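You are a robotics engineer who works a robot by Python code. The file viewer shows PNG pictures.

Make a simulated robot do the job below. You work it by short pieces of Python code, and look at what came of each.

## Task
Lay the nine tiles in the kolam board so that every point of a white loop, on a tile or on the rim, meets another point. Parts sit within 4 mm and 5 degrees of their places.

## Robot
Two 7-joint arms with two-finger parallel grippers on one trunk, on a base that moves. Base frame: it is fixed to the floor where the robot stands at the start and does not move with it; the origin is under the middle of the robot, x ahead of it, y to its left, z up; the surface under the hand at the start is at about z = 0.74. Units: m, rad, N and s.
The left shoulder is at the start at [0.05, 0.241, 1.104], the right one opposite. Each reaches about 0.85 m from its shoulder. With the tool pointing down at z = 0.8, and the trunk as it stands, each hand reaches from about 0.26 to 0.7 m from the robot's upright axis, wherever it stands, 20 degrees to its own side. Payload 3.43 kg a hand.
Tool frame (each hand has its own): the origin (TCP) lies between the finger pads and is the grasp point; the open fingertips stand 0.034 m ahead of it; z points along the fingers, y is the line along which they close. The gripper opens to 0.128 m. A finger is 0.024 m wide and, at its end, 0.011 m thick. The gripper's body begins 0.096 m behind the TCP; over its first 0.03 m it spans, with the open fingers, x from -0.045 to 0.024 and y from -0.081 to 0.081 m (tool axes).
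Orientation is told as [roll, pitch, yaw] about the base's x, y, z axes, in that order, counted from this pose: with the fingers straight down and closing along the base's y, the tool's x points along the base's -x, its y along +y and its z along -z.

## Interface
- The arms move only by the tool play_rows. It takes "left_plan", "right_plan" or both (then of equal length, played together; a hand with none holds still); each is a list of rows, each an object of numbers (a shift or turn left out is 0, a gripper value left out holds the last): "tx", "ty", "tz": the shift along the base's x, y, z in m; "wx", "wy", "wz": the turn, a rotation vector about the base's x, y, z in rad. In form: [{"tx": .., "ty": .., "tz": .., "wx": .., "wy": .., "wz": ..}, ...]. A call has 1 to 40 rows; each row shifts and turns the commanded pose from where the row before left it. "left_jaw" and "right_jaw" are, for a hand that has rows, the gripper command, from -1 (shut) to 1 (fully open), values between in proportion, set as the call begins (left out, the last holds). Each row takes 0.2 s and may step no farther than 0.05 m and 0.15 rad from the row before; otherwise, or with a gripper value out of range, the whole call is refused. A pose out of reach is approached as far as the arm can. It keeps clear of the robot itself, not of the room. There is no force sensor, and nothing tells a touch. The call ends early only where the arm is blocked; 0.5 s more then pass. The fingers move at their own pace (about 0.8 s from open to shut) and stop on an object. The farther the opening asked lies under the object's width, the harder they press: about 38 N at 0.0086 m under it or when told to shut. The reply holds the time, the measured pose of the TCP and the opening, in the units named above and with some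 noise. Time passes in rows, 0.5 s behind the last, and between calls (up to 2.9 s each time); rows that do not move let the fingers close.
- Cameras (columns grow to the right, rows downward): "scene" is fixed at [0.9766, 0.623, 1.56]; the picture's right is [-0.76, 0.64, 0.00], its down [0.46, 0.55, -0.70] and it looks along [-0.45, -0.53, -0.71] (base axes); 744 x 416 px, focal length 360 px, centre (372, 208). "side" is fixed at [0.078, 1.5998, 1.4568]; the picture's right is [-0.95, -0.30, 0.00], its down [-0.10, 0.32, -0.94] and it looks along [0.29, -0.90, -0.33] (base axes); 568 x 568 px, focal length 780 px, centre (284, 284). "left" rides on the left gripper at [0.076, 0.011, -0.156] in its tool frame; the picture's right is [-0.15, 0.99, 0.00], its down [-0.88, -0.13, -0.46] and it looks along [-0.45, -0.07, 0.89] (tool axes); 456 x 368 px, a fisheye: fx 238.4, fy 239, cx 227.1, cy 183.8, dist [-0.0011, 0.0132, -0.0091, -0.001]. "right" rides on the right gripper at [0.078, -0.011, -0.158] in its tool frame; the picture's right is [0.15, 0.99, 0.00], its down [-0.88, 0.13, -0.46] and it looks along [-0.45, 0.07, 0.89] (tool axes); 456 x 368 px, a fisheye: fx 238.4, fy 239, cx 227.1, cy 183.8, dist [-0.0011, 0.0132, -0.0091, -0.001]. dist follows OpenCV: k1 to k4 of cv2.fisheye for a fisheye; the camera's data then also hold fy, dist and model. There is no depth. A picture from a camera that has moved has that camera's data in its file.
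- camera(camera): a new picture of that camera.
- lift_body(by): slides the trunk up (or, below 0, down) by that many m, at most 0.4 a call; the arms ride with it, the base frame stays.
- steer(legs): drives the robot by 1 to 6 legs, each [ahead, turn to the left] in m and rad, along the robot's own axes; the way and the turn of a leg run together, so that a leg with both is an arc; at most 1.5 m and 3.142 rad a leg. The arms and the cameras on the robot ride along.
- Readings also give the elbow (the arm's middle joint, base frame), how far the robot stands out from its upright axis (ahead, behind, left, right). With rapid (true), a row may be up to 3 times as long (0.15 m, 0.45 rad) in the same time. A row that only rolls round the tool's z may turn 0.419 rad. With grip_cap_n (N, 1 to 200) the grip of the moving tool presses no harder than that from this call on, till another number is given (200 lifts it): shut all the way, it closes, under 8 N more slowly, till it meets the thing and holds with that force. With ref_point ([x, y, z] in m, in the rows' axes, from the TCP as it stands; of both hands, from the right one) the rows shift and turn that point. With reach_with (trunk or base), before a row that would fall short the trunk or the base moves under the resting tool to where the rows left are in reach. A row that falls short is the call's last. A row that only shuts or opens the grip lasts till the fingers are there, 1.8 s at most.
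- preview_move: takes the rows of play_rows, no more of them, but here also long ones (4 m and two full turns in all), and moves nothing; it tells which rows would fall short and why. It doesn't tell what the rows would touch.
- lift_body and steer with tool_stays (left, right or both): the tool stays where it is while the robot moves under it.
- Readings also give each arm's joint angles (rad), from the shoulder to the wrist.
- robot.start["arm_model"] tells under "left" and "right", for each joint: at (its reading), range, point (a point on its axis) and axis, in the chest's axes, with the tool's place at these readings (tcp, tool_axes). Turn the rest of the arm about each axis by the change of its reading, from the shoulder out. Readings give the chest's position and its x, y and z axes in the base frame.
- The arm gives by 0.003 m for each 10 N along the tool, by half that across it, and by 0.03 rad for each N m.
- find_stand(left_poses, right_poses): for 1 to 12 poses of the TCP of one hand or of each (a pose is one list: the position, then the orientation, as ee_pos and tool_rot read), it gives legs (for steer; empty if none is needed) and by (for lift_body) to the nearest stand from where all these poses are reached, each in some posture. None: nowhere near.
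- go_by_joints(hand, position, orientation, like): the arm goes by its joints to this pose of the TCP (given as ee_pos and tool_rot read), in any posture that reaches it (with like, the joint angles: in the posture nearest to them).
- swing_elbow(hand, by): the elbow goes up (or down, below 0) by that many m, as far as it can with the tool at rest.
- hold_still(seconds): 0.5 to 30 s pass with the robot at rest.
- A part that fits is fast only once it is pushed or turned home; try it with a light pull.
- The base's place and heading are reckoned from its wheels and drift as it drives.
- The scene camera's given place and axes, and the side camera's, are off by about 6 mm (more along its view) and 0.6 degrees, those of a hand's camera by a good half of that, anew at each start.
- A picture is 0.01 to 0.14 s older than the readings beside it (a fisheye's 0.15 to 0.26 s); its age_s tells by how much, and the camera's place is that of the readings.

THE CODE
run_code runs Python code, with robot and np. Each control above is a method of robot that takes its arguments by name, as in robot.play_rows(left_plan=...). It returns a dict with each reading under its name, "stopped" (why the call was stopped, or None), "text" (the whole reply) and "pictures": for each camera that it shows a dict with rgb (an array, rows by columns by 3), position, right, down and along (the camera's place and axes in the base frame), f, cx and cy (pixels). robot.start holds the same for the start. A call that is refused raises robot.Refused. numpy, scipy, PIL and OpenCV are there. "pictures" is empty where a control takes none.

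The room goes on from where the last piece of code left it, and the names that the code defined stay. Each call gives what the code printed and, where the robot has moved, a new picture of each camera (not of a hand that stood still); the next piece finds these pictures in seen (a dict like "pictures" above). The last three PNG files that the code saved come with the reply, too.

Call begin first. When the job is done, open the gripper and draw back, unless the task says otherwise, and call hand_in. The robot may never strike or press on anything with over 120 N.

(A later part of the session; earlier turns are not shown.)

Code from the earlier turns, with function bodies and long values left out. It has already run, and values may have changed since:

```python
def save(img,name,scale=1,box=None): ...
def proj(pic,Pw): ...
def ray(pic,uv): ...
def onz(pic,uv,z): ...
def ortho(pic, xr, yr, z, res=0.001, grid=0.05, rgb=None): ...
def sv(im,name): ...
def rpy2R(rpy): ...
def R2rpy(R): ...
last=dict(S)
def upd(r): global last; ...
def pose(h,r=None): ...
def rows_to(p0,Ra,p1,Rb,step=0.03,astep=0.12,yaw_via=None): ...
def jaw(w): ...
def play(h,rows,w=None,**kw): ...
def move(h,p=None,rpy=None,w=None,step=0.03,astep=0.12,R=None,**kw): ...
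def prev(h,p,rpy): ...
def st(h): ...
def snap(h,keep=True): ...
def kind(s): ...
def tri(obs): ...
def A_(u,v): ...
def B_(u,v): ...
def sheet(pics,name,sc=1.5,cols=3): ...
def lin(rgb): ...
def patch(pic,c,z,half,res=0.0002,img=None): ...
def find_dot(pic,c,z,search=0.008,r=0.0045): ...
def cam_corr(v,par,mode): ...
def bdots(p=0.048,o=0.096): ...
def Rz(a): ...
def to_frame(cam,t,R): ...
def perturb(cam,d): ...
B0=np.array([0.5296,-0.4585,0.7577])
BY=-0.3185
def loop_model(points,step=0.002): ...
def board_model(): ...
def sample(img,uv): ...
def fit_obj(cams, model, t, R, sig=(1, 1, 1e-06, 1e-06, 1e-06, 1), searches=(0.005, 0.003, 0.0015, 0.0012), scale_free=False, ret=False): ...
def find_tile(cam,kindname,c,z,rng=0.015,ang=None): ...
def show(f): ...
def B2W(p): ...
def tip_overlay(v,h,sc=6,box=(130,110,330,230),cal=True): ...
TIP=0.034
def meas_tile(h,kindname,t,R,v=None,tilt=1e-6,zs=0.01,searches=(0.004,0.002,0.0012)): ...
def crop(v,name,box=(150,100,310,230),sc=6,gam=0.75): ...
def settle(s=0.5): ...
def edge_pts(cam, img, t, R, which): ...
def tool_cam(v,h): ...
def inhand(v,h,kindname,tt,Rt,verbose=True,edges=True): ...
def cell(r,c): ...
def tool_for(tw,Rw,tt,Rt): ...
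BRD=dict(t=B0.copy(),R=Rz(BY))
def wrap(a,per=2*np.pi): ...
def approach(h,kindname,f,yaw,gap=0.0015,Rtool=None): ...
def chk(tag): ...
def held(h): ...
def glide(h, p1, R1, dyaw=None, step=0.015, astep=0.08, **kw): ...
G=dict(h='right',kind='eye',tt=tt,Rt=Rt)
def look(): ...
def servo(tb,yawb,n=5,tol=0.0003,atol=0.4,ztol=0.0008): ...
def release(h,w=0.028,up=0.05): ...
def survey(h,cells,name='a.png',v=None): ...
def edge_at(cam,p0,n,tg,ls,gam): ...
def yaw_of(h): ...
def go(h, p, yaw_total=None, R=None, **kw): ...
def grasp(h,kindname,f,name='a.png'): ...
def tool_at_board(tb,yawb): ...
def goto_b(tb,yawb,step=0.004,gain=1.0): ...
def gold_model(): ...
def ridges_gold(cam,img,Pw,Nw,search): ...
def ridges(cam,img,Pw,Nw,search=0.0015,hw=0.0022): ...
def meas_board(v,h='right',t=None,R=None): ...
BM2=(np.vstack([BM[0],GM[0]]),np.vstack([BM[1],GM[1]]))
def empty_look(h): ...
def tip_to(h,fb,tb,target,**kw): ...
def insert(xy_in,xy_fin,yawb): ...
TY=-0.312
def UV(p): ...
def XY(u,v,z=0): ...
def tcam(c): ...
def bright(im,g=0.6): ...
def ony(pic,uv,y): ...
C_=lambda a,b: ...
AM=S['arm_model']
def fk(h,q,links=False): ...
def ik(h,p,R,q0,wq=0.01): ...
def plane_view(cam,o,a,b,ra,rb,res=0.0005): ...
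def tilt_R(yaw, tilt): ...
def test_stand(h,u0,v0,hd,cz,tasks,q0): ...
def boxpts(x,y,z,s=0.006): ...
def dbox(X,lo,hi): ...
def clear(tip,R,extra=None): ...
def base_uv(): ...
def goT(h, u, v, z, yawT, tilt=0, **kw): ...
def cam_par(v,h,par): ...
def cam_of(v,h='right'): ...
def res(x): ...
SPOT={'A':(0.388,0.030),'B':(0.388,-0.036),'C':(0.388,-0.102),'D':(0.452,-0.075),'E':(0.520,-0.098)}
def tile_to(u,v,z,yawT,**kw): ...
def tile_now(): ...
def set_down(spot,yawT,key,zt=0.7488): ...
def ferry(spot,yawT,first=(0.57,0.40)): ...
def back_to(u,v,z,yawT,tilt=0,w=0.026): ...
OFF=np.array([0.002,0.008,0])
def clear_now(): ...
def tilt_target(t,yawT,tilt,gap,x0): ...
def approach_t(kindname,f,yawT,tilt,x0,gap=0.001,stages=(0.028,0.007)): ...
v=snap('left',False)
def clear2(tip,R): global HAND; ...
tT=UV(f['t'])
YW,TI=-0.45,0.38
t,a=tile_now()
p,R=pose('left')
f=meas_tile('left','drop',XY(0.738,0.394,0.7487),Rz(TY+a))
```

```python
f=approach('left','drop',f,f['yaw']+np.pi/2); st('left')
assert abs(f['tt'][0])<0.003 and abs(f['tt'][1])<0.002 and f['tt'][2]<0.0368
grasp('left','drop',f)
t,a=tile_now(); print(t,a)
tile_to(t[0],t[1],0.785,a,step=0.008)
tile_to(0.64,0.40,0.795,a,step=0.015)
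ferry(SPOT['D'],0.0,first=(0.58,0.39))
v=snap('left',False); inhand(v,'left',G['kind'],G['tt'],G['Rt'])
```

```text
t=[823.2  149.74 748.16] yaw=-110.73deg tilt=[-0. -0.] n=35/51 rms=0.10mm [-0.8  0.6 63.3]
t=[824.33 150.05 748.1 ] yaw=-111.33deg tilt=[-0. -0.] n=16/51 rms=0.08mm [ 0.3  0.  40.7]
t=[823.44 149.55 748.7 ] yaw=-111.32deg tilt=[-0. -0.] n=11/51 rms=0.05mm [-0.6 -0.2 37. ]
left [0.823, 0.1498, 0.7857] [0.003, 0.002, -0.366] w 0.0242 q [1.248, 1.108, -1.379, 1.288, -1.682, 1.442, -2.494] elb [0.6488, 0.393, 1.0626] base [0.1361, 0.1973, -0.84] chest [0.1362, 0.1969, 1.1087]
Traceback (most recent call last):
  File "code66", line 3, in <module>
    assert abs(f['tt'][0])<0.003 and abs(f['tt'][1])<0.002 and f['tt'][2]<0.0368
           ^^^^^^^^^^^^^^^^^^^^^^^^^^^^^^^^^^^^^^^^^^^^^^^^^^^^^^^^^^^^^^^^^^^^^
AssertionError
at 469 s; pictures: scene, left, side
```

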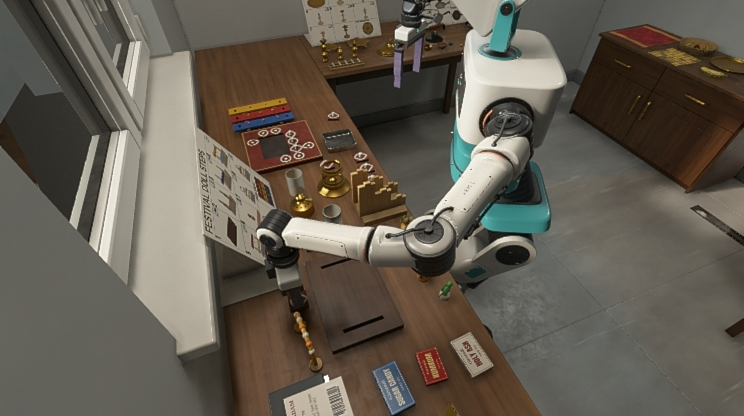

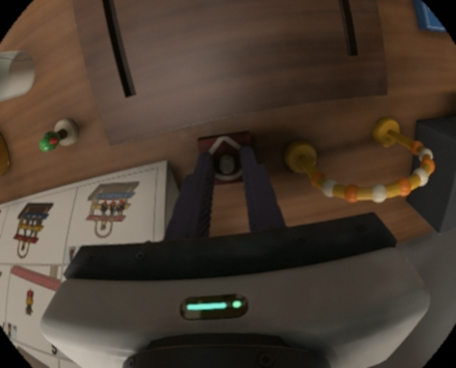

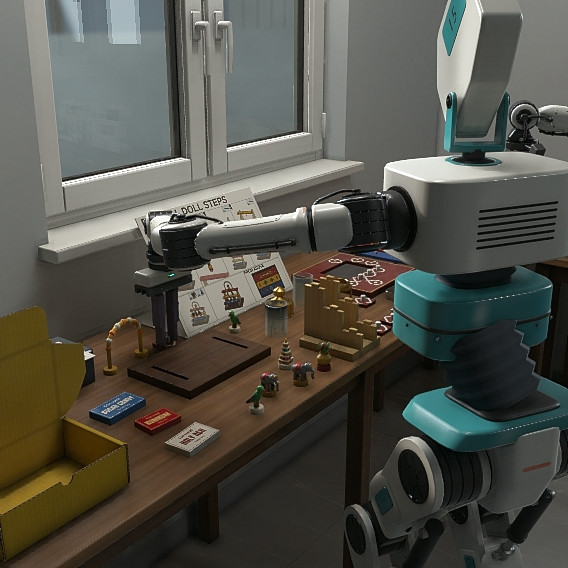

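```python
p,R=pose('left'); move('left',p+[0,0,-0.0017],step=0.002); settle(); st('left')
p,R=pose('left'); f['tt']=R.T@(f['t']-p); print(f['tt'])
assert f['tt'][2]<0.0364
grasp('left','drop',f)
t,a=tile_now(); print(t,a)
tile_to(t[0],t[1],0.785,a,step=0.008)
tile_to(0.64,0.40,0.795,a,step=0.015)
ferry(SPOT['D'],0.0,first=(0.58,0.39))
v=snap('left',False); inhand(v,'left',G['kind'],G['tt'],G['Rt'])
```

```text
left [0.8242, 0.1486, 0.784] [0.003, 0.002, -0.366] w 0.0241 q [1.246, 1.107, -1.379, 1.288, -1.682, 1.436, -2.494] elb [0.6488, 0.393, 1.0626] base [0.1361, 0.1973, -0.84] chest [0.1361, 0.197, 1.1087]
[0.00097765 0.00050677 0.03530149]
inhand t [-0.34  0.06 35.4 ] yaw -90.27 edge off -0.12 [(0, 13, 0.01, 0.05), (4, 13, 0.0, 0.08)]
inhand t [-0.27  0.2  35.4 ] yaw -89.74 edge off -0.02 [(0, 16, 0.01, 0.07), (4, 14, -0.0, 0.09)]
left [0.8232, 0.1489, 0.7871] [0.0, -0.002, -0.364] w 0.0113 q [1.248, 1.114, -1.377, 1.297, -1.681, 1.44, -2.492] elb [0.6503, 0.3933, 1.0653] base [0.1361, 0.1973, -0.84] chest [0.1363, 0.1969, 1.1087]
[0.73816736 0.39443679 0.75170272] -1.627585402698821
left [0.4136, -0.2048, 0.8158] [0.001, -0.002, 1.27] w 0.0113 q [1.477, -0.044, -1.632, 1.148, -1.634, 1.482, 0.166] elb [0.5296, 0.0689, 1.0795] base [0.1361, 0.1973, -0.84] chest [0.1369, 0.1952, 1.1108]
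inhand t [-0.31  0.13 35.4 ] yaw -90.13 edge off 0.10 [(0, 26, -0.02, 0.07), (1, 1, 0.54, 0.0), (3, 12, -0.07, 0.19), (4, 27, 0.02, 0.12)]
at 493 s; pictures: scene, left, side, a.png
```

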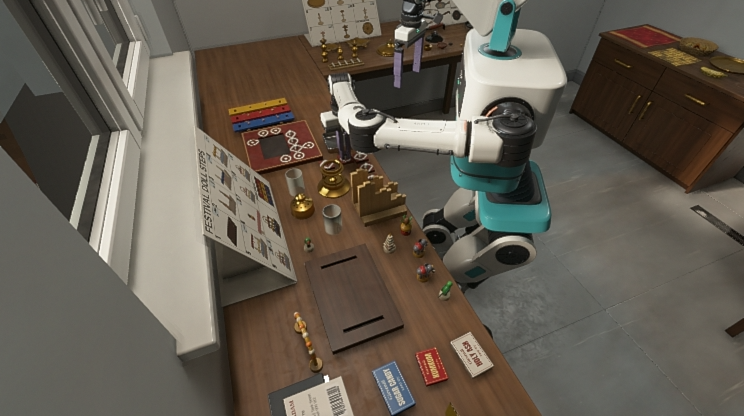

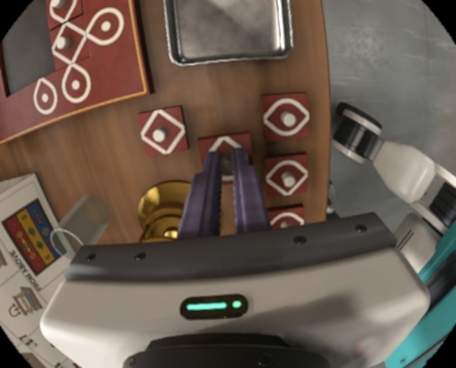

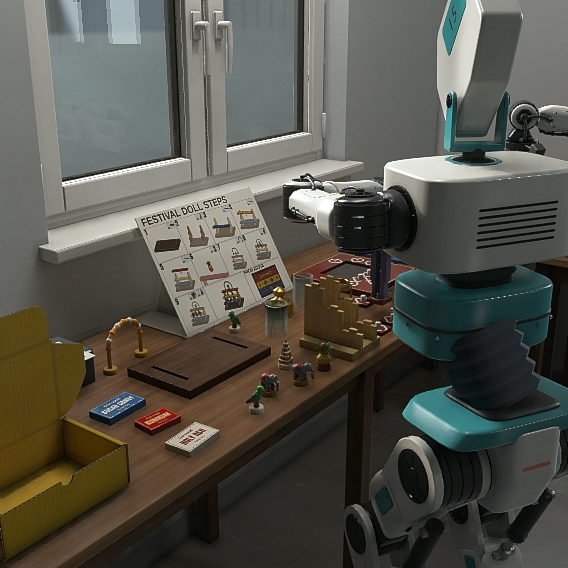

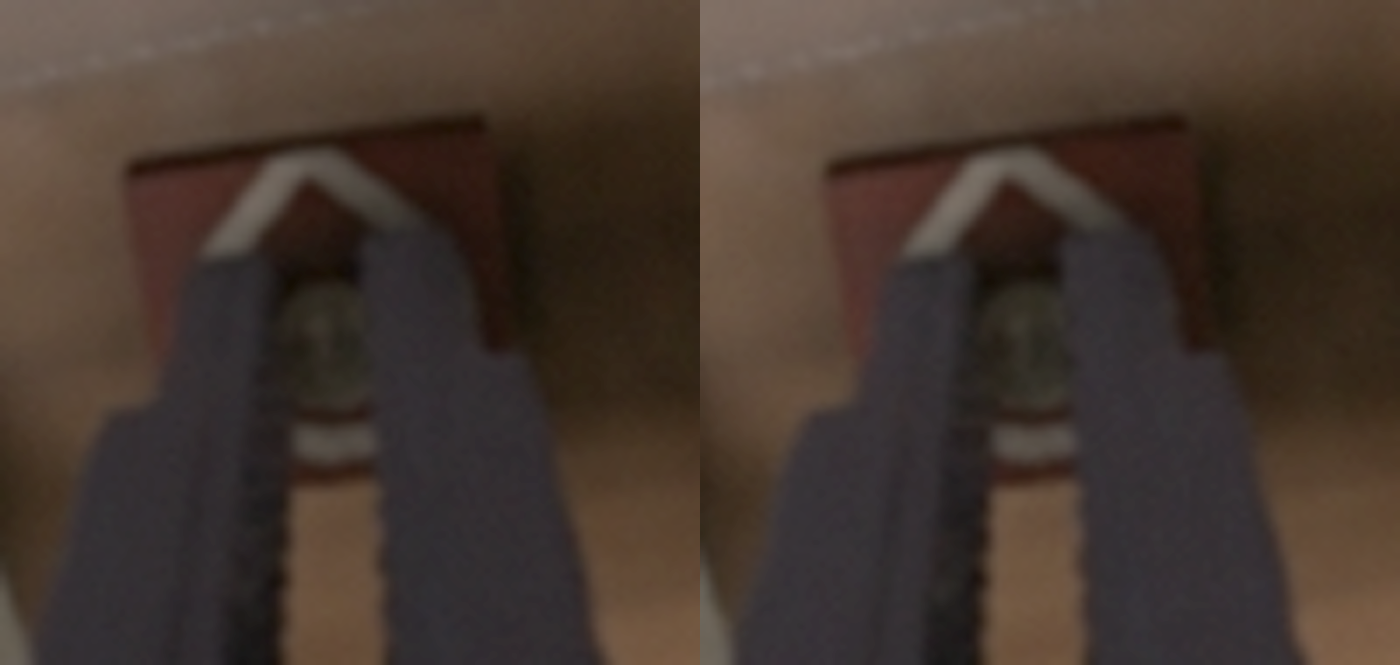

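```python
set_down(SPOT['D'],0.0,'D')
p,R=pose('left'); t=UV(p); y0=wrap(yaw_of('left')-TY)
goT('left',t[0],t[1],1.0,y0,step=0.04)
goT('left',0.52,0.25,1.03,0.3,step=0.045,astep=0.14); st('left')
tasksR={'A':([0.395,0.035,0.75],-np.pi/2,0),'C':([0.39,-0.1,0.75],-np.pi/2,0),'E':([0.52,-0.1,0.75],-np.pi/2,0),'00':([0.693,-0.226,0.76],-np.pi/2,0),'02':([0.693,-0.322,0.76],-np.pi/2,0),'11':([0.645,-0.274,0.86],-np.pi,0),'T3':([0.4,-0.4,0.75],-np.pi/2,0)}
for stand in ((0.07,0.0,0.3,1.10),(0.08,-0.03,0.15,1.10),(0.07,0.06,0.45,1.10)):
    print(stand); test_stand('right',*stand,tasksR,[-1.6,0.7,1.5,1.4,1.5,1.4,0.0][:0]+[1.5,0.7,1.5,1.4,1.5,1.4,0.0])
print(AM['left']['axis'][0],AM['right']['axis'][0])
```

```text
down [ 0.45853792 -0.06647605  0.74880362] -0.0015853931207114869
lies at t=[ 415.63 -202.8   747.15] yaw=-18.47deg tilt=[ 0. -0.] n=50/51 rms=0.04mm [ 0.45781329 -0.06542291  0.74714638]
left [0.5731, 0.08, 1.0303] [-0.004, 0.003, -0.015] w 0.0283 q [1.869, 0.986, -1.395, 2.0, -1.229, 1.876, -1.234] elb [0.6522, 0.3528, 1.1688] base [0.1361, 0.1973, -0.84] chest [0.1377, 0.1955, 1.1086]
(0.07, 0.0, 0.3, 1.1)
  A        err 0.069 1.01 [ 1.76 -0.38  2.55  2.15  1.83  1.71  2.98] elbow [ 0.43 -0.03  1.14]
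  C        err 0.025 0.50 [ 2.03 -0.38  2.55  2.48  1.84  1.25  2.98] elbow [ 0.41 -0.04  1.21]
  E        err 0.019 0.51 [ 2.06 -0.38  2.55  2.21  1.92  1.1   2.98] elbow [ 0.41 -0.04  1.22]
  00       err 0.009 0.49 [ 2.07 -0.13  2.55  1.82  1.9   0.56  2.98] elbow [ 0.45 -0.11  1.23]
  02       err 0.008 0.44 [2.12 0.14 2.55 1.75 1.66 0.44 2.98] elbow [ 0.46 -0.19  1.25]
  11       err 0.000 0.00 [ 1.72 -0.34  1.68  1.57  1.43  1.52 -0.92] elbow [ 0.45 -0.05  1.14]
  T3       err 0.000 0.00 [1.76 0.   1.99 2.28 1.7  1.13 2.74] elbow [ 0.49 -0.14  1.15]
(0.08, -0.03, 0.15, 1.1)
  A        err 0.103 1.31 [ 1.56 -0.38  2.55  1.76  1.78  1.88  2.98] elbow [ 0.44 -0.11  1.08]
  C        err 0.047 0.78 [ 1.89 -0.38  2.55  2.29  1.76  1.51  2.98] elbow [ 0.43 -0.11  1.18]
  E        err 0.036 0.79 [ 1.93 -0.38  2.55  1.98  1.83  1.37  2.98] elbow [ 0.43 -0.12  1.19]
  00       err 0.012 0.58 [ 2.   -0.38  2.55  1.76  2.01  0.68  2.98] elbow [ 0.42 -0.12  1.21]
  02       err 0.010 0.51 [ 2.03 -0.16  2.55  1.72  1.83  0.57  2.98] elbow [ 0.44 -0.18  1.22]
  11       err 0.000 0.00 [ 2.09 -0.38  2.3   1.46  0.99  1.18 -0.63] elbow [ 0.41 -0.12  1.24]
  T3       err 0.000 0.00 [ 1.8  -0.32  2.08  2.31  1.71  1.1   2.9 ] elbow [ 0.44 -0.14  1.16]
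(0.07, 0.06, 0.45, 1.1)
  A        err 0.033 0.62 [ 1.95 -0.38  2.55  2.49  1.93  1.4   2.98] elbow [0.42 0.08 1.19]
  C        err 0.016 0.27 [ 2.14 -0.14  2.55  2.49  1.69  0.8   2.98] elbow [0.45 0.01 1.25]
  E        err 0.006 0.23 [ 2.17 -0.25  2.55  2.36  1.95  0.72  2.98] elbow [0.43 0.04 1.26]
  00       err 0.007 0.39 [2.24 0.31 2.55 1.85 1.63 0.3  2.98] elbow [ 0.48 -0.12  1.27]
  02       err 0.008 0.39 [2.06 0.33 2.26 1.7  1.57 0.66 2.98] elbow [ 0.5  -0.13  1.22]
  11       err 0.000 0.00 [ 1.68 -0.03  1.58  1.63  1.47  1.56 -1.14] elbow [ 0.5  -0.01  1.13]
  T3       err 0.000 0.00 [1.69 0.44 1.87 2.13 1.67 1.21 2.59] elbow [ 0.53 -0.15  1.13]
[0.0, -1.0, 0.0] [0.0, -1.0, 0.0]
at 505 s; pictures: scene, left, side
```

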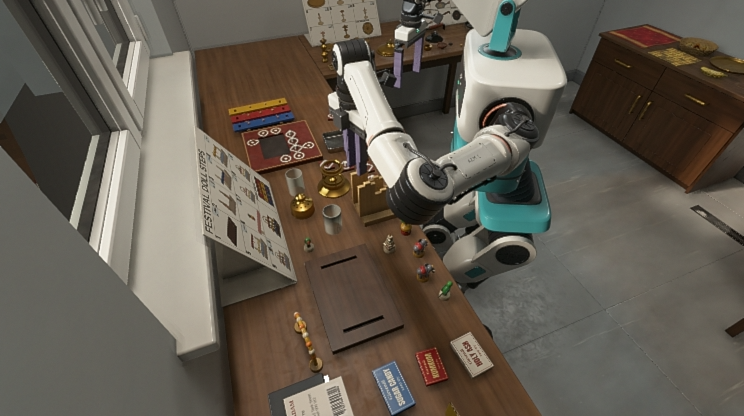

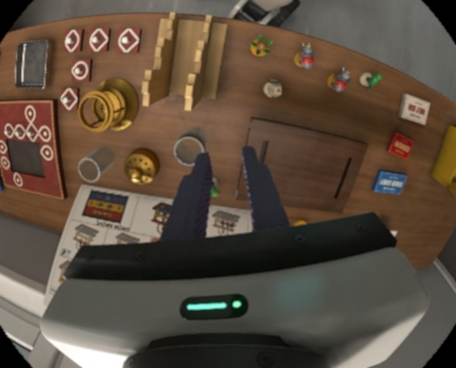

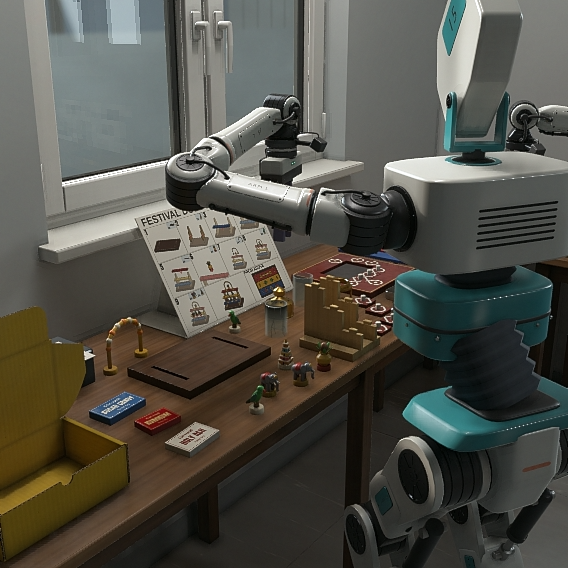

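```python
def test2(h,stand,tasks,q0):
    u0,v0,hd,cz=stand
    for nm,(tip,yaw,tilt) in tasks.items():
        best=None
        for j7 in (-2,0,2):
            R=tilt_R(yaw,tilt); p=np.array(tip)-R[:,2]*TIP; q,e,ea=ik(h,Rz(hd).T@(p-[u0,v0,cz]),Rz(hd).T@R,np.array(list(q0)+[j7]))
            c=e*100+ea*10+np.abs(q[:6]-q0).sum()*0.01
            if best is None or c<best[0]: best=(c,q,e,ea)
        c,q,e,ea=best; print('  %-4s err %.3f %.2f'%(nm,e,ea),np.round(q,2),'elbow',np.round(Rz(hd)@fk(h,q,True)[2][3]+[u0,v0,cz],2))
for stand in ((0.07,0.0,0.3,1.10),(0.07,0.10,0.5,1.10)):
    print(stand); test2('right',stand,tasksR,[1.5,0.7,-1.5,1.4,-1.5,1.4]); print('  --'); test2('right',stand,tasksR,[-0.7,2.1,0.6,1.6,-1.1,1.2])
```

```text
(0.07, 0.0, 0.3, 1.1)
  A    err 0.000 0.00 [ 1.52  0.44 -1.8   2.12 -1.75  1.38  0.42] elbow [ 0.5  -0.24  1.08]
  C    err 0.000 0.00 [ 1.36  0.97 -1.71  2.45 -1.89  1.47  0.23] elbow [ 0.44 -0.39  1.06]
  E    err 0.000 0.00 [ 1.43  0.95 -1.67  2.02 -1.74  1.42 -0.18] elbow [ 0.45 -0.39  1.07]
  00   err 0.000 0.00 [ 1.45  0.96 -1.61  1.31 -1.6   1.42 -0.92] elbow [ 0.44 -0.39  1.08]
  02   err 0.000 0.00 [ 1.43  1.11 -1.59  1.24 -1.58  1.41 -1.14] elbow [ 0.42 -0.43  1.08]
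  11   err 0.000 0.00 [ 1.6   1.19 -1.51  1.57 -1.56  1.65  0.67] elbow [ 0.4  -0.44  1.1 ]
  T3   err 0.000 0.00 [ 1.35  2.08 -1.75  2.28 -1.73  1.22 -1.05] elbow [ 0.15 -0.52  1.13]
  --
  A    err 0.026 0.34 [-1.13  2.55  0.78  2.3  -1.69  0.6   0.34] elbow [ 0.47 -0.3   1.2 ]
  C    err 0.000 0.00 [-1.01  2.52  0.6   2.45 -1.75  0.84  0.4 ] elbow [ 0.46 -0.31  1.22]
  E    err 0.000 0.00 [-1.07  2.44  0.66  2.02 -1.43  0.91 -0.18] elbow [ 0.46 -0.33  1.2 ]
  00   err 0.000 0.00 [-1.13  2.43  0.49  1.31 -0.94  0.98 -1.06] elbow [ 0.46 -0.34  1.19]
  02   err 0.000 0.00 [-1.1   2.25  0.46  1.24 -0.98  1.03 -1.26] elbow [ 0.44 -0.39  1.18]
  11   err 0.000 0.00 [-0.74  2.19  0.45  1.57 -1.1   1.22  0.57] elbow [ 0.4  -0.41  1.23]
  T3   err 0.000 0.00 [-0.34  2.46 -0.88  2.28 -0.78  0.17 -1.55] elbow [ 0.34 -0.39  1.31]
(0.07, 0.1, 0.5, 1.1)
  A    err 0.002 0.04 [ 1.5   1.06 -1.87  2.49 -1.85  1.39  0.4 ] elbow [ 0.5  -0.24  1.08]
  C    err 0.009 0.20 [ 1.36  1.74 -1.79  2.49 -1.7   1.33 -0.33] elbow [ 0.35 -0.37  1.1 ]
  E    err 0.000 0.00 [ 1.34  1.61 -1.65  2.24 -1.76  1.32 -0.42] elbow [ 0.38 -0.36  1.1 ]
  00   err 0.000 0.00 [ 1.39  1.48 -1.6   1.42 -1.56  1.37 -1.13] elbow [ 0.42 -0.33  1.09]
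  02   err 0.000 0.00 [ 1.38  1.55 -1.62  1.21 -1.49  1.35 -1.42] elbow [ 0.4  -0.35  1.09]
  11   err 0.000 0.00 [ 1.53  1.7  -1.44  1.59 -1.56  1.66  0.39] elbow [ 0.36 -0.37  1.1 ]
  T3   err 0.000 0.00 [ 1.32  2.47 -1.83  1.99 -1.55  1.11 -1.58] elbow [ 0.13 -0.38  1.15]
  --
  A    err 0.002 0.04 [-1.13  2.28  0.71  2.49 -1.77  1.04  0.48] elbow [ 0.51 -0.19  1.18]
  C    err 0.009 0.20 [-0.35  2.2  -0.4   2.49 -1.51  0.64 -0.3 ] elbow [ 0.42 -0.27  1.26]
  E    err 0.000 0.00 [-0.86  1.49  0.59  2.24 -1.78  1.39 -0.43] elbow [ 0.38 -0.36  1.08]
  00   err 0.000 0.00 [-0.8   1.76  0.42  1.42 -1.37  1.2  -1.15] elbow [ 0.43 -0.32  1.13]
  02   err 0.000 0.00 [-0.75  1.61  0.46  1.21 -1.44  1.31 -1.42] elbow [ 0.4  -0.35  1.1 ]
  11   err 0.000 0.00 [-0.05  2.17 -0.55  1.59 -0.89  1.07  0.18] elbow [ 0.38 -0.31  1.26]
  T3   err 0.000 0.00 [ 0.25  2.33 -1.64  1.99 -0.58  0.38 -2.14] elbow [ 0.3  -0.32  1.29]
at 505 s; pictures: none, as the robot has not moved
```

```python
x,y,th=last['robot x, y, heading']; cz=last['chest position'][2]
pc=np.array([0.36,-0.30,1.03-cz]); q,e,ea=ik('right',pc,rpy2R([0,0,-1.5]),np.array([1.8,0.95,-1.45,2.1,-1.3,1.8,-0.5])); print(np.round(q,2),e,ea)
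pw=Rz(th)@pc+[x,y,cz]; print(pw,UV(pw))
r=upd(robot.go_by_joints(hand='right',position=[float(k) for k in pw],orientation=[0.0,0.0,float(wrap(th-1.5))],like=[float(k) for k in q])); st('right'); print(r['text'][:200])
```

```text
[ 1.88  1.16 -1.38  2.04 -1.23  1.93 -0.68] 1.2885404875287383e-06 2.6401309163610467e-05
[ 0.15299368 -0.27101037  1.03      ] [ 0.22879746 -0.21096306  1.03      ]
right [0.1537, -0.2708, 1.0303] [0.0, 0.001, -2.342] w 0.1282 q [1.878, 1.169, -1.379, 2.053, -1.229, 1.925, -0.681] elb [-0.1255, -0.2866, 1.1585] base [0.1361, 0.1973, -0.84] chest [0.1376, 0.1954, 1.1091]
t: 509.7
left_ee_pos: [0.5732, 0.0796, 1.0305]
left_tool_rot: [-0.002, 0.0, -0.012]
left_grip_width: 0.0283
left_joint angles: [1.883, 0.984, -1.412, 1.998, -1.225, 1.869, -1.234]
left_elbow: [0.6513,
at 510 s; pictures: scene, right, side
```

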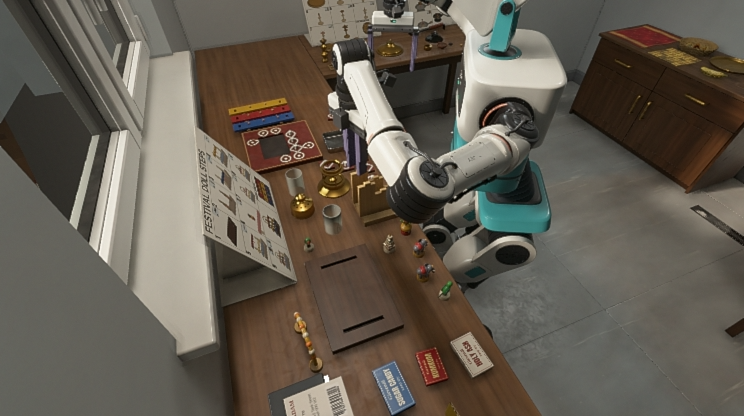

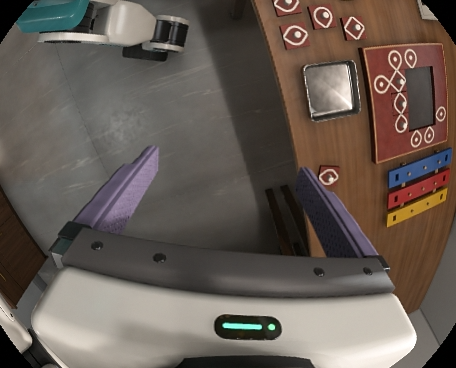

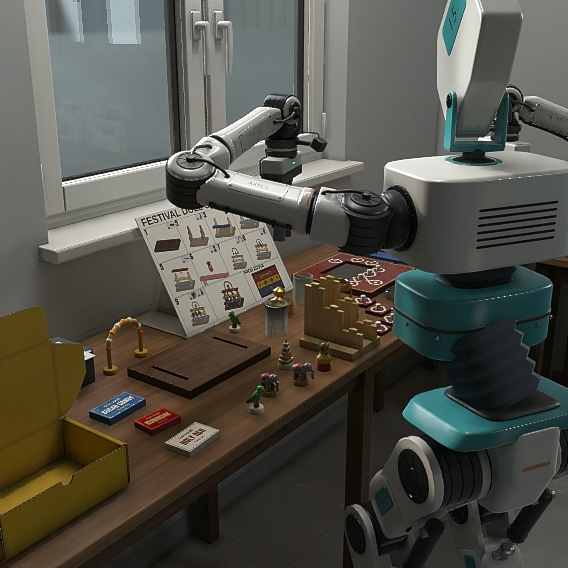

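```python
b=base_uv(); tgt=np.array([0.045,0.005]); d=b[:2]-tgt; hd=np.arctan2(d[1],d[0]); print(hd)
r=upd(robot.steer(legs=[[0,float(hd-b[2])]])); print(base_uv())
assert not r['stopped']
b=base_uv(); r=upd(robot.steer(legs=[[-float(np.linalg.norm(tgt-b[:2])),0]])); print(base_uv())
assert not r['stopped']
b=base_uv(); r=upd(robot.steer(legs=[[0,float(0.30-b[2])]])); print(base_uv()); st('left'); st('right')
```

```text
1.4644728137950929
[0.07119433 0.22785446 1.491     ]
[0.05287831 0.00350067 1.497     ]
[0.05308715 0.00545934 0.276     ]
left [0.4388, 0.2186, 1.0286] [-0.001, 0.002, 0.793] w 0.0283 q [1.881, 0.984, -1.412, 1.998, -1.227, 1.869, -1.236] elb [0.2938, 0.4665, 1.1689] base [0.0522, -0.0111, -0.036] chest [0.0506, -0.0142, 1.1109]
right [0.3997, -0.3273, 1.0287] [0.002, 0.002, -1.537] w 0.1282 q [1.873, 1.169, -1.377, 2.053, -1.23, 1.923, -0.682] elb [0.2144, -0.5392, 1.1544] base [0.0522, -0.0111, -0.036] chest [0.0506, -0.0142, 1.1109]
at 520 s; pictures: scene, right, left, side
```

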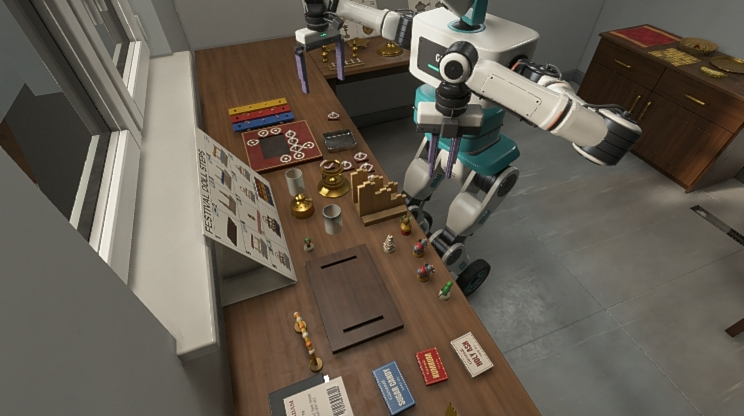

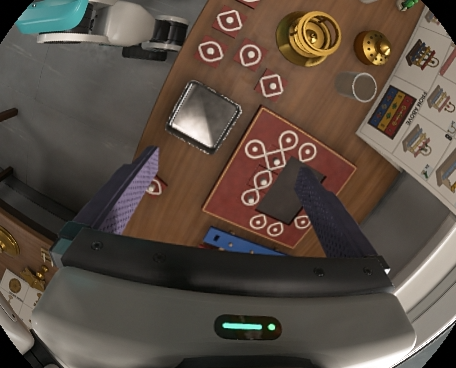

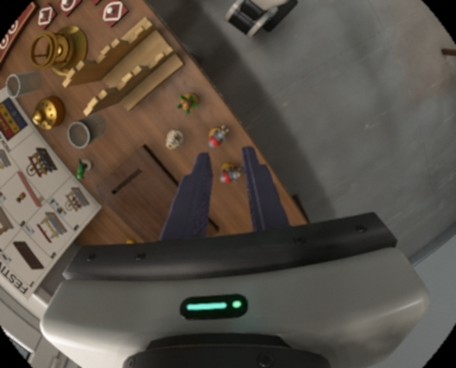

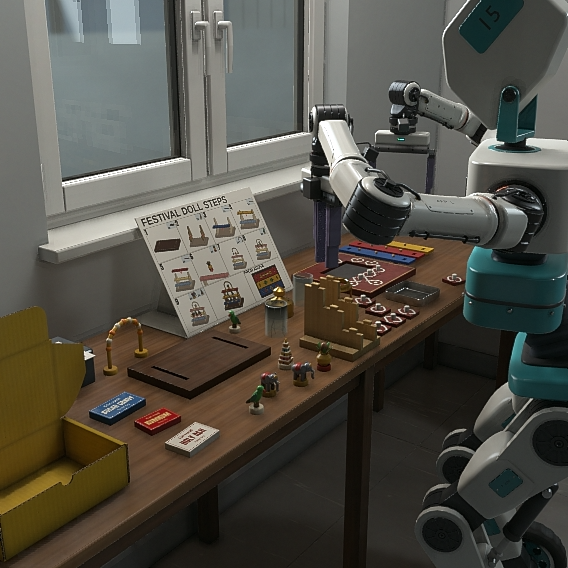

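```python
move('left',[0.40,0.36,1.03],step=0.04)
goT('right',0.56,-0.17,0.90,-np.pi/2,step=0.04,w=0.128); settle(); st('right')
v=snap('right',False)
fb=fit_obj([cam_of(v)],BM2,B0,Rz(BY),sig=(.03,.03,.004,.008,.008,.05),searches=(0.012,0.008,0.005,0.003,0.0015,0.0012)); print(show(fb))
sv(ortho(tcam(cam_of(v)),(0.32,0.80),(-0.42,0.14),0.752,0.0005),'a.png')
```

```text
right [0.4783, -0.3328, 0.9011] [0.0, 0.004, -1.88] w 0.1282 q [1.628, 1.073, -1.531, 1.862, -1.517, 1.648, -0.504] elb [0.2483, -0.5237, 1.1157] base [0.0522, -0.0111, -0.036] chest [0.0495, -0.0133, 1.1018]
t=[ 536.56 -454.29  758.2 ] yaw=-17.70deg tilt=[-0.6  -0.13] n=299/446 rms=0.22mm
at 524 s; pictures: scene, right, left, side, a.png
```

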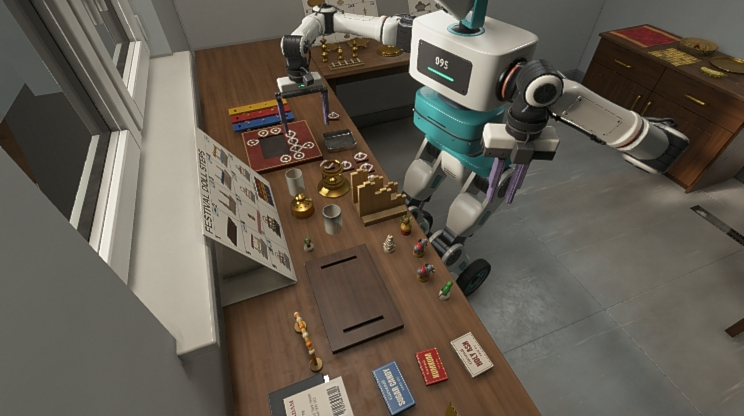

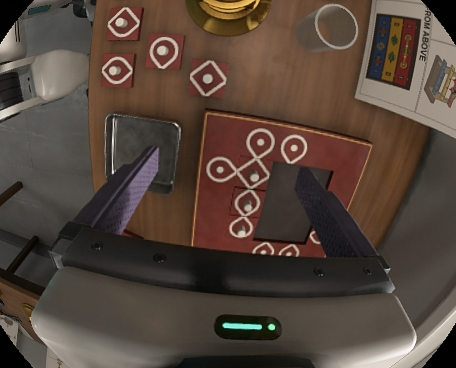

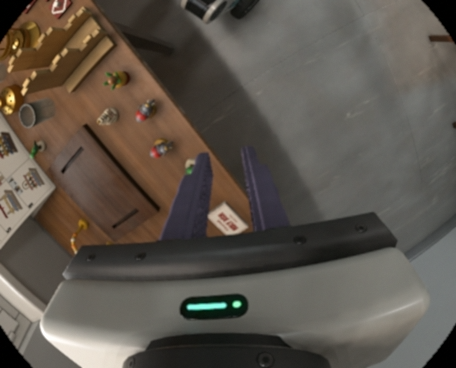

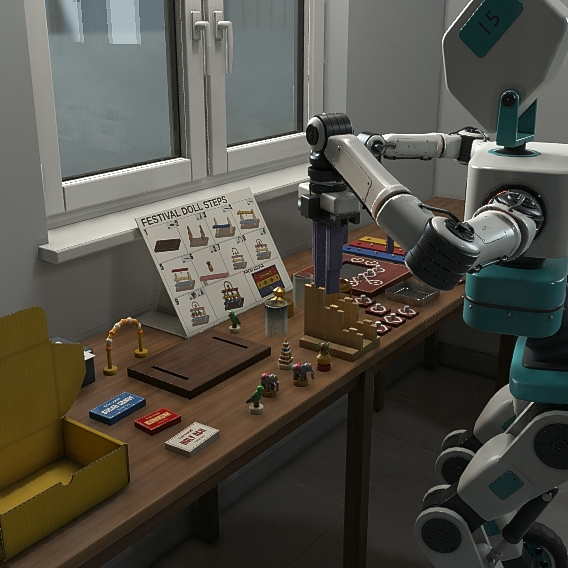

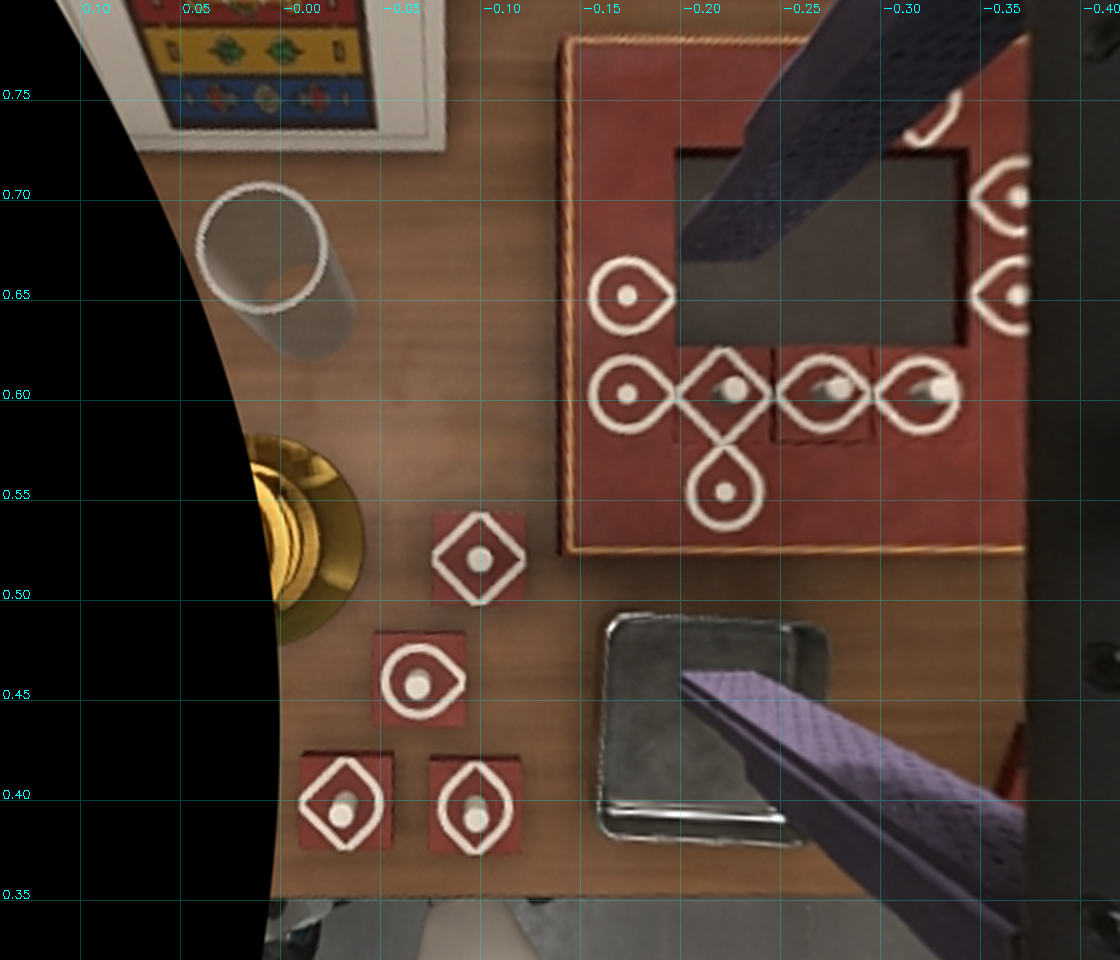

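```python
BRD['t']=fb['t'].copy(); BRD['R']=Rz(fb['yaw'])
def fetch(kindname,uv,tileyawT,toolyawT):
    h='right'; y0=yaw_of(h)-TY
    if y0>0.6: y0-=2*np.pi
    p,R=pose(h)
    if p[2]<0.86: go(h,[p[0],p[1],0.87],0,step=0.03)
    goT(h,uv[0],uv[1],0.875,toolyawT,dyaw=toolyawT-y0,step=0.04,astep=0.14,w=0.028); settle(); st(h)
    v=snap(h,False); c=cam_of(v,h); p=XY(uv[0],uv[1],0.7487)
    t,a,s_=find_tile(c,kindname,p[:2],p[2],rng=0.015,ang=TY+tileyawT)
    f=meas_tile(h,kindname,t,Rz(a),v=v); print(show(f)); assert f['n']>0.7*f['N'] and f['rms']<0.2
    f=approach(h,kindname,f,f['yaw']-tileyawT+toolyawT)
    if f['tt'][2]>0.0362:
        p,R=pose(h); move(h,p+[0,0,0.0354-f['tt'][2]],step=0.002); settle(); p,R=pose(h); f['tt']=R.T@(f['t']-p); print(np.round(f['tt']*1000,1))
    assert abs(f['tt'][0])<0.003 and abs(f['tt'][1])<0.002 and f['tt'][2]<0.0368
    grasp(h,kindname,f,'b.png')
def carry(xy,yawb,dyaw=None):
    p,R=pose('right')
    go('right',[p[0],p[1],0.824],0,step=0.008); held('right')
    p,R=tool_at_board([xy[0],xy[1],0.030],yawb); go('right',p,dyaw,R=R,step=0.025,astep=0.12); held('right'); st('right')
    look(); inhand(G['v'],'right',G['kind'],G['tt'],G['Rt'])
    goto_b([xy[0],xy[1],0.0135],yawb,step=0.006); look()
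    ok=servo(np.array([xy[0],xy[1],0.012]),yawb,n=6,tol=0.0005,ztol=0.0012); print('aligned',ok)
    crop(G['v'],'a.png',(130,70,330,250),5); return ok
fetch('diamond',(0.52,-0.099),0.0,-np.pi/2)
ok=carry((0.045,-0.045),0.0)
```

```text
right [0.4661, -0.2549, 0.8758] [0.003, -0.005, -1.886] w 0.093 q [1.571, 0.915, -1.555, 1.962, -1.571, 1.59, -0.244] elb [0.2869, -0.4964, 1.1071] base [0.0522, -0.0111, -0.036] chest [0.0522, -0.0146, 1.106]
t=[ 466.51 -255.32  749.86] yaw=-19.05deg tilt=[-0.  0.] n=48/48 rms=0.07mm
t=[ 465.91 -254.99  748.54] yaw=-18.91deg tilt=[-0.  0.] n=48/48 rms=0.08mm [-0.   0.4 63.9]
t=[ 465.61 -254.36  748.61] yaw=-18.71deg tilt=[-0. -0.] n=32/48 rms=0.13mm [-0.   0.1 41.3]
t=[ 466.23 -255.05  748.71] yaw=-18.77deg tilt=[-0.  0.] n=30/48 rms=0.18mm [-0.7 -1.2 35.5]
inhand t [-0.78 -0.7  35.49] yaw 90.19 edge off 0.21 [(0, 24, 0.0, 0.21), (1, 4, 0.16, 0.09), (2, 27, 0.0, 0.11), (3, 12, -0.02, 0.11)]
inhand t [-0.78 -0.71 35.49] yaw 90.14 edge off 0.22 [(0, 24, 0.0, 0.21), (1, 4, 0.19, 0.16), (2, 27, -0.0, 0.12), (3, 12, -0.02, 0.12)]
right [0.467, -0.2545, 0.7881] [0.0, -0.002, -1.904] w 0.0112 q [1.452, 0.899, -1.672, 1.925, -1.712, 1.415, -0.232] elb [0.291, -0.4936, 1.0754] base [0.0522, -0.0111, -0.036] chest [0.0515, -0.0143, 1.101]
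right [0.5663, -0.509, 0.8234] [0.0, 0.005, -1.886] w 0.0112 q [1.504, 1.002, -1.607, 1.112, -1.559, 1.471, -1.18] elb [0.267, -0.5135, 1.0894] base [0.0522, -0.0111, -0.036] chest [0.0518, -0.0135, 1.1037]
  tile in board [ 44.22 -42.53  31.46] yaw -0.09 tilt [ 0.41 -0.07] | board n 301 rms 0.14
inhand t [-0.6  -0.54 35.49] yaw 90.36 edge off 0.22 [(0, 22, -0.1, 0.15), (1, 2, 0.12, 0.09), (2, 19, 0.07, 0.2), (3, 12, -0.12, 0.12)]
  tile in board [ 44.3  -45.49  13.01] yaw 0.35 tilt [-0.01  0.14] | board n 288 rms 0.13
  tile in board [ 44.47 -45.4   12.95] yaw -0.14 tilt [-0.02  0.13] | board n 291 rms 0.14
  tile in board [ 45.75 -44.7   12.59] yaw -0.14 tilt [-0.    0.13] | board n 291 rms 0.14
  tile in board [ 44.83 -45.38  11.36] yaw -0.15 tilt [0.   0.13] | board n 290 rms 0.13
aligned True
at 547 s; pictures: scene, right, side, b.png, a.png
```

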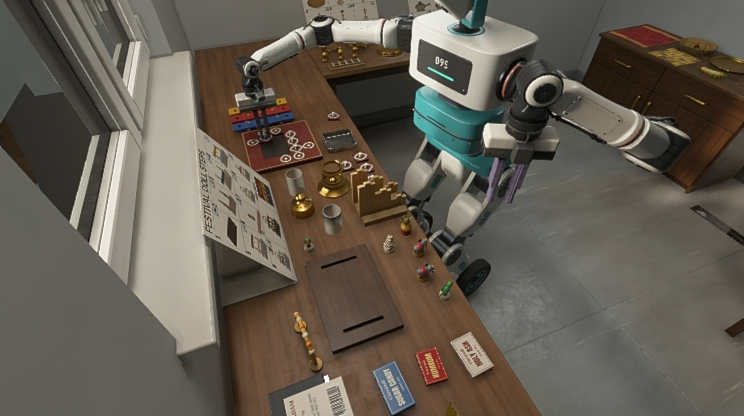

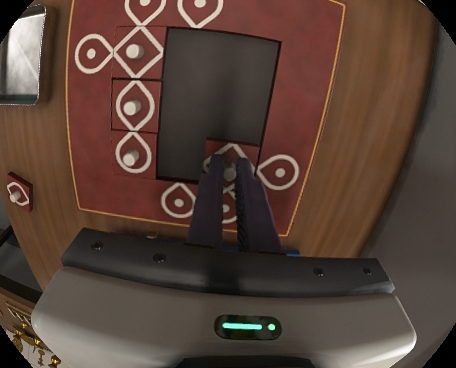

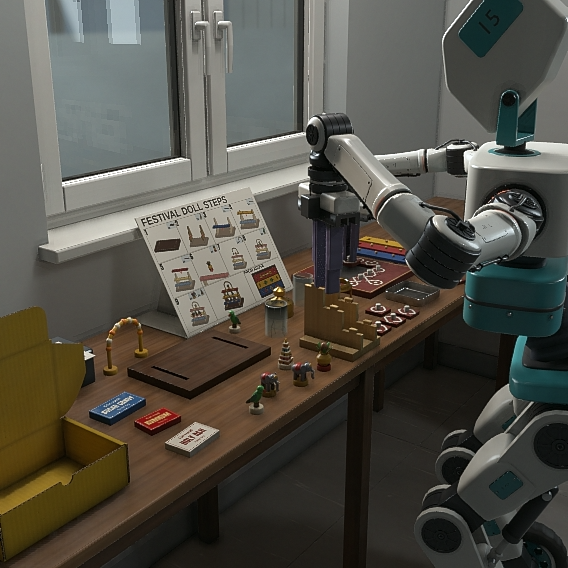

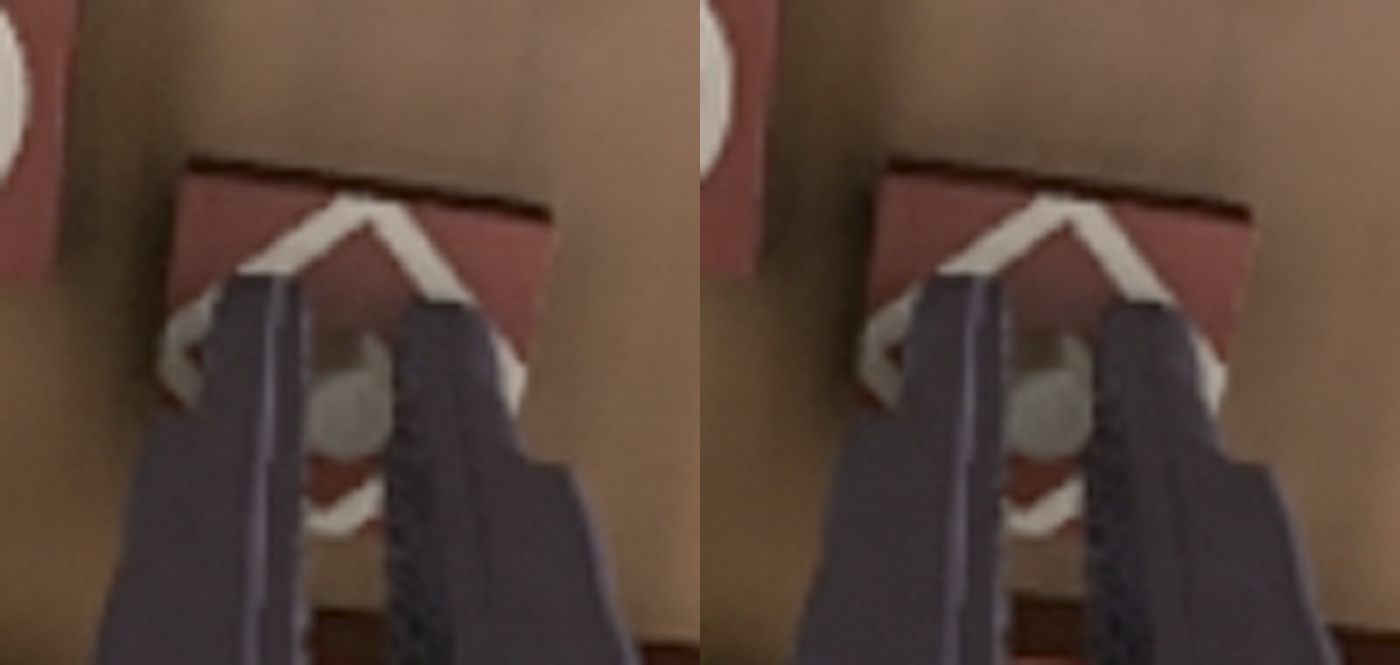

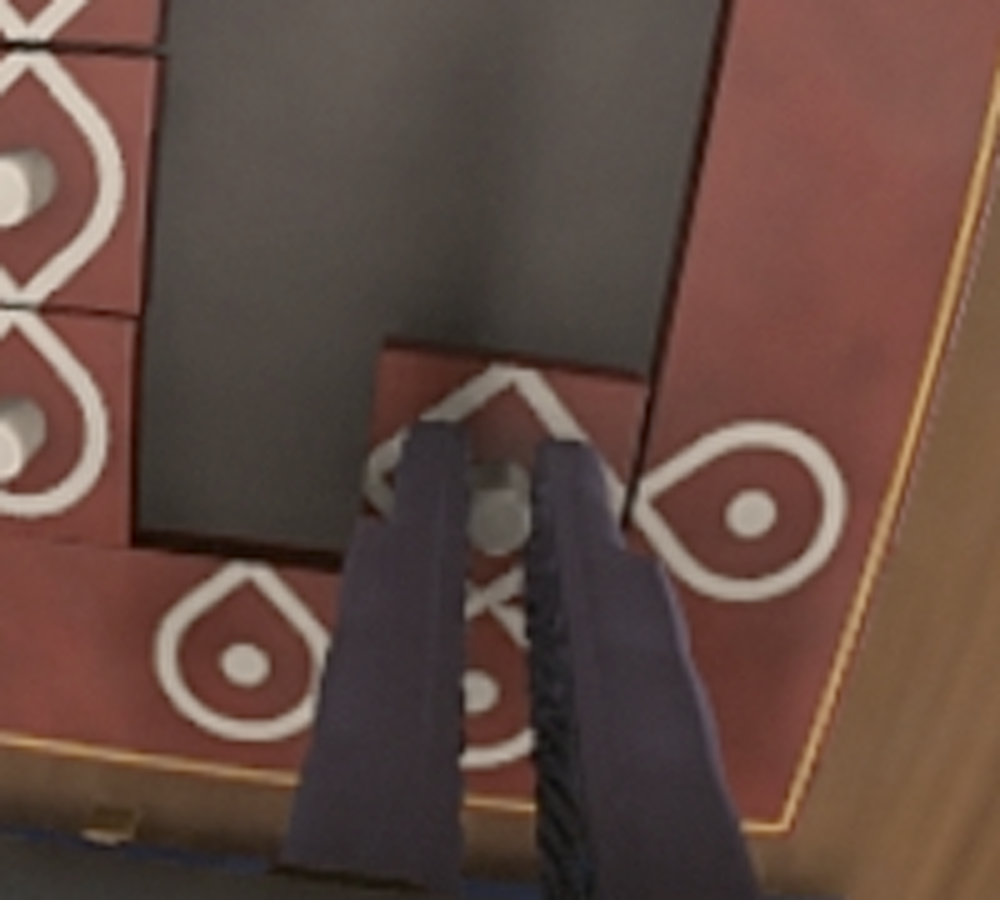

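```python
assert ok
insert([0.045,-0.045],[0.0488,-0.0488],0)
release('right',up=0.07)
survey('right',[(2,0),(2,1),(2,2),(0,2)],None)
fetch('drop',(0.459,-0.069),0.0,0.0)
ok=carry((0.045,0.045),0.0)
```

```text
tile in board [ 45.42 -44.75   7.69] yaw -0.14 tilt [-0.02  0.13] | board n 289 rms 0.16
inhand t [-0.68 -0.69 35.49] yaw 90.16 edge off 0.20 [(0, 22, -0.07, 0.09), (1, 13, -0.06, 0.16), (2, 27, 0.08, 0.16), (3, 12, -0.1, 0.15)]
  tile in board [ 44.68 -44.6    2.14] yaw -0.14 tilt [-0.    0.14] | board n 281 rms 0.13
inhand t [-0.73 -0.61 35.49] yaw 90.23 edge off 0.22 [(0, 22, -0.05, 0.11), (1, 13, 0.06, 0.19), (2, 27, 0.03, 0.12), (3, 12, -0.11, 0.14)]
  tile in board [ 48.76 -48.53   2.9 ] yaw -0.14 tilt [-0.02  0.11] | board n 283 rms 0.12
  tile in board [ 48.5  -48.55   0.5 ] yaw -0.13 tilt [0. 0.] | board n 279 rms 0.12
board t=[ 537.21 -455.36  756.65] yaw=-17.79deg tilt=[-0.56 -0.08] n=323/446 rms=0.18mm
(2, 0) diamond off [-0.73  0.78] yaw -0.05 z(free) 0.21 n 48/48 rms 0.06
(2, 1) eye off [ 0.11 -0.45] yaw -0.10 z(free) 0.31 n 50/50 rms 0.08
(2, 2) drop off [-0.74 -0.74] yaw -0.11 z(free) -0.22 n 51/51 rms 0.08
(0, 2) diamond off [ 0.1  -0.19] yaw -0.04 z(free) 0.92 n 47/48 rms 0.09
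right [0.4154, -0.2064, 0.8737] [-0.007, 0.0, -0.309] w 0.0284 q [1.58, 0.85, -1.564, 2.143, -1.559, 1.587, -1.576] elb [0.3051, -0.4843, 1.1051] base [0.0522, -0.0111, -0.036] chest [0.0509, -0.0145, 1.1055]
t=[ 417.4  -207.52  747.91] yaw=-18.45deg tilt=[-0. -0.] n=51/51 rms=0.08mm
t=[ 417.66 -207.26  747.89] yaw=-18.90deg tilt=[ 0. -0.] n=43/51 rms=0.06mm [ 0.5  0.3 64. ]
t=[ 418.05 -207.99  749.3 ] yaw=-16.19deg tilt=[-0. -0.] n=34/51 rms=0.09mm [-0.2 -0.1 41.4]
t=[ 417.81 -207.65  748.69] yaw=-11.10deg tilt=[ 0. -0.] n=31/51 rms=0.08mm [-0.5 -0.2 35.9]
inhand t [-0.51 -0.59 36.01] yaw 0.04 edge off 0.22 [(0, 18, 0.01, 0.07), (3, 12, 0.0, 0.12)]
inhand t [-0.49 -0.61 36.01] yaw 0.06 edge off 0.07 [(0, 21, 0.03, 0.08), (3, 9, 0.01, 0.1)]
right [0.4169, -0.208, 0.7887] [0.004, 0.004, -0.319] w 0.0113 q [1.445, 0.846, -1.696, 2.103, -1.752, 1.422, -1.583] elb [0.3011, -0.48, 1.0704] base [0.0522, -0.0111, -0.036] chest [0.0515, -0.0133, 1.1005]
right [0.5939, -0.4278, 0.8224] [0.006, 0.004, -0.319] w 0.0113 q [1.499, 0.867, -1.595, 1.164, -1.574, 1.477, -2.56] elb [0.3008, -0.4878, 1.089] base [0.0522, -0.0111, -0.036] chest [0.0513, -0.0141, 1.1027]
  tile in board [44.   44.52 29.03] yaw -0.40 tilt [-0.34  0.36] | board n 353 rms 0.15
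inhand t [-0.51 -0.48 36.01] yaw 1.16 edge off 0.26 [(0, 17, 0.01, 0.06), (4, 12, 0.01, 0.11)]
  tile in board [44.82 44.31 13.54] yaw 0.10 tilt [-0.35  0.39] | board n 349 rms 0.14
  tile in board [45.08 44.54 12.35] yaw 0.10 tilt [0.11 0.21] | board n 349 rms 0.14
aligned True
at 579 s; pictures: scene, right, side, b.png, a.png
```

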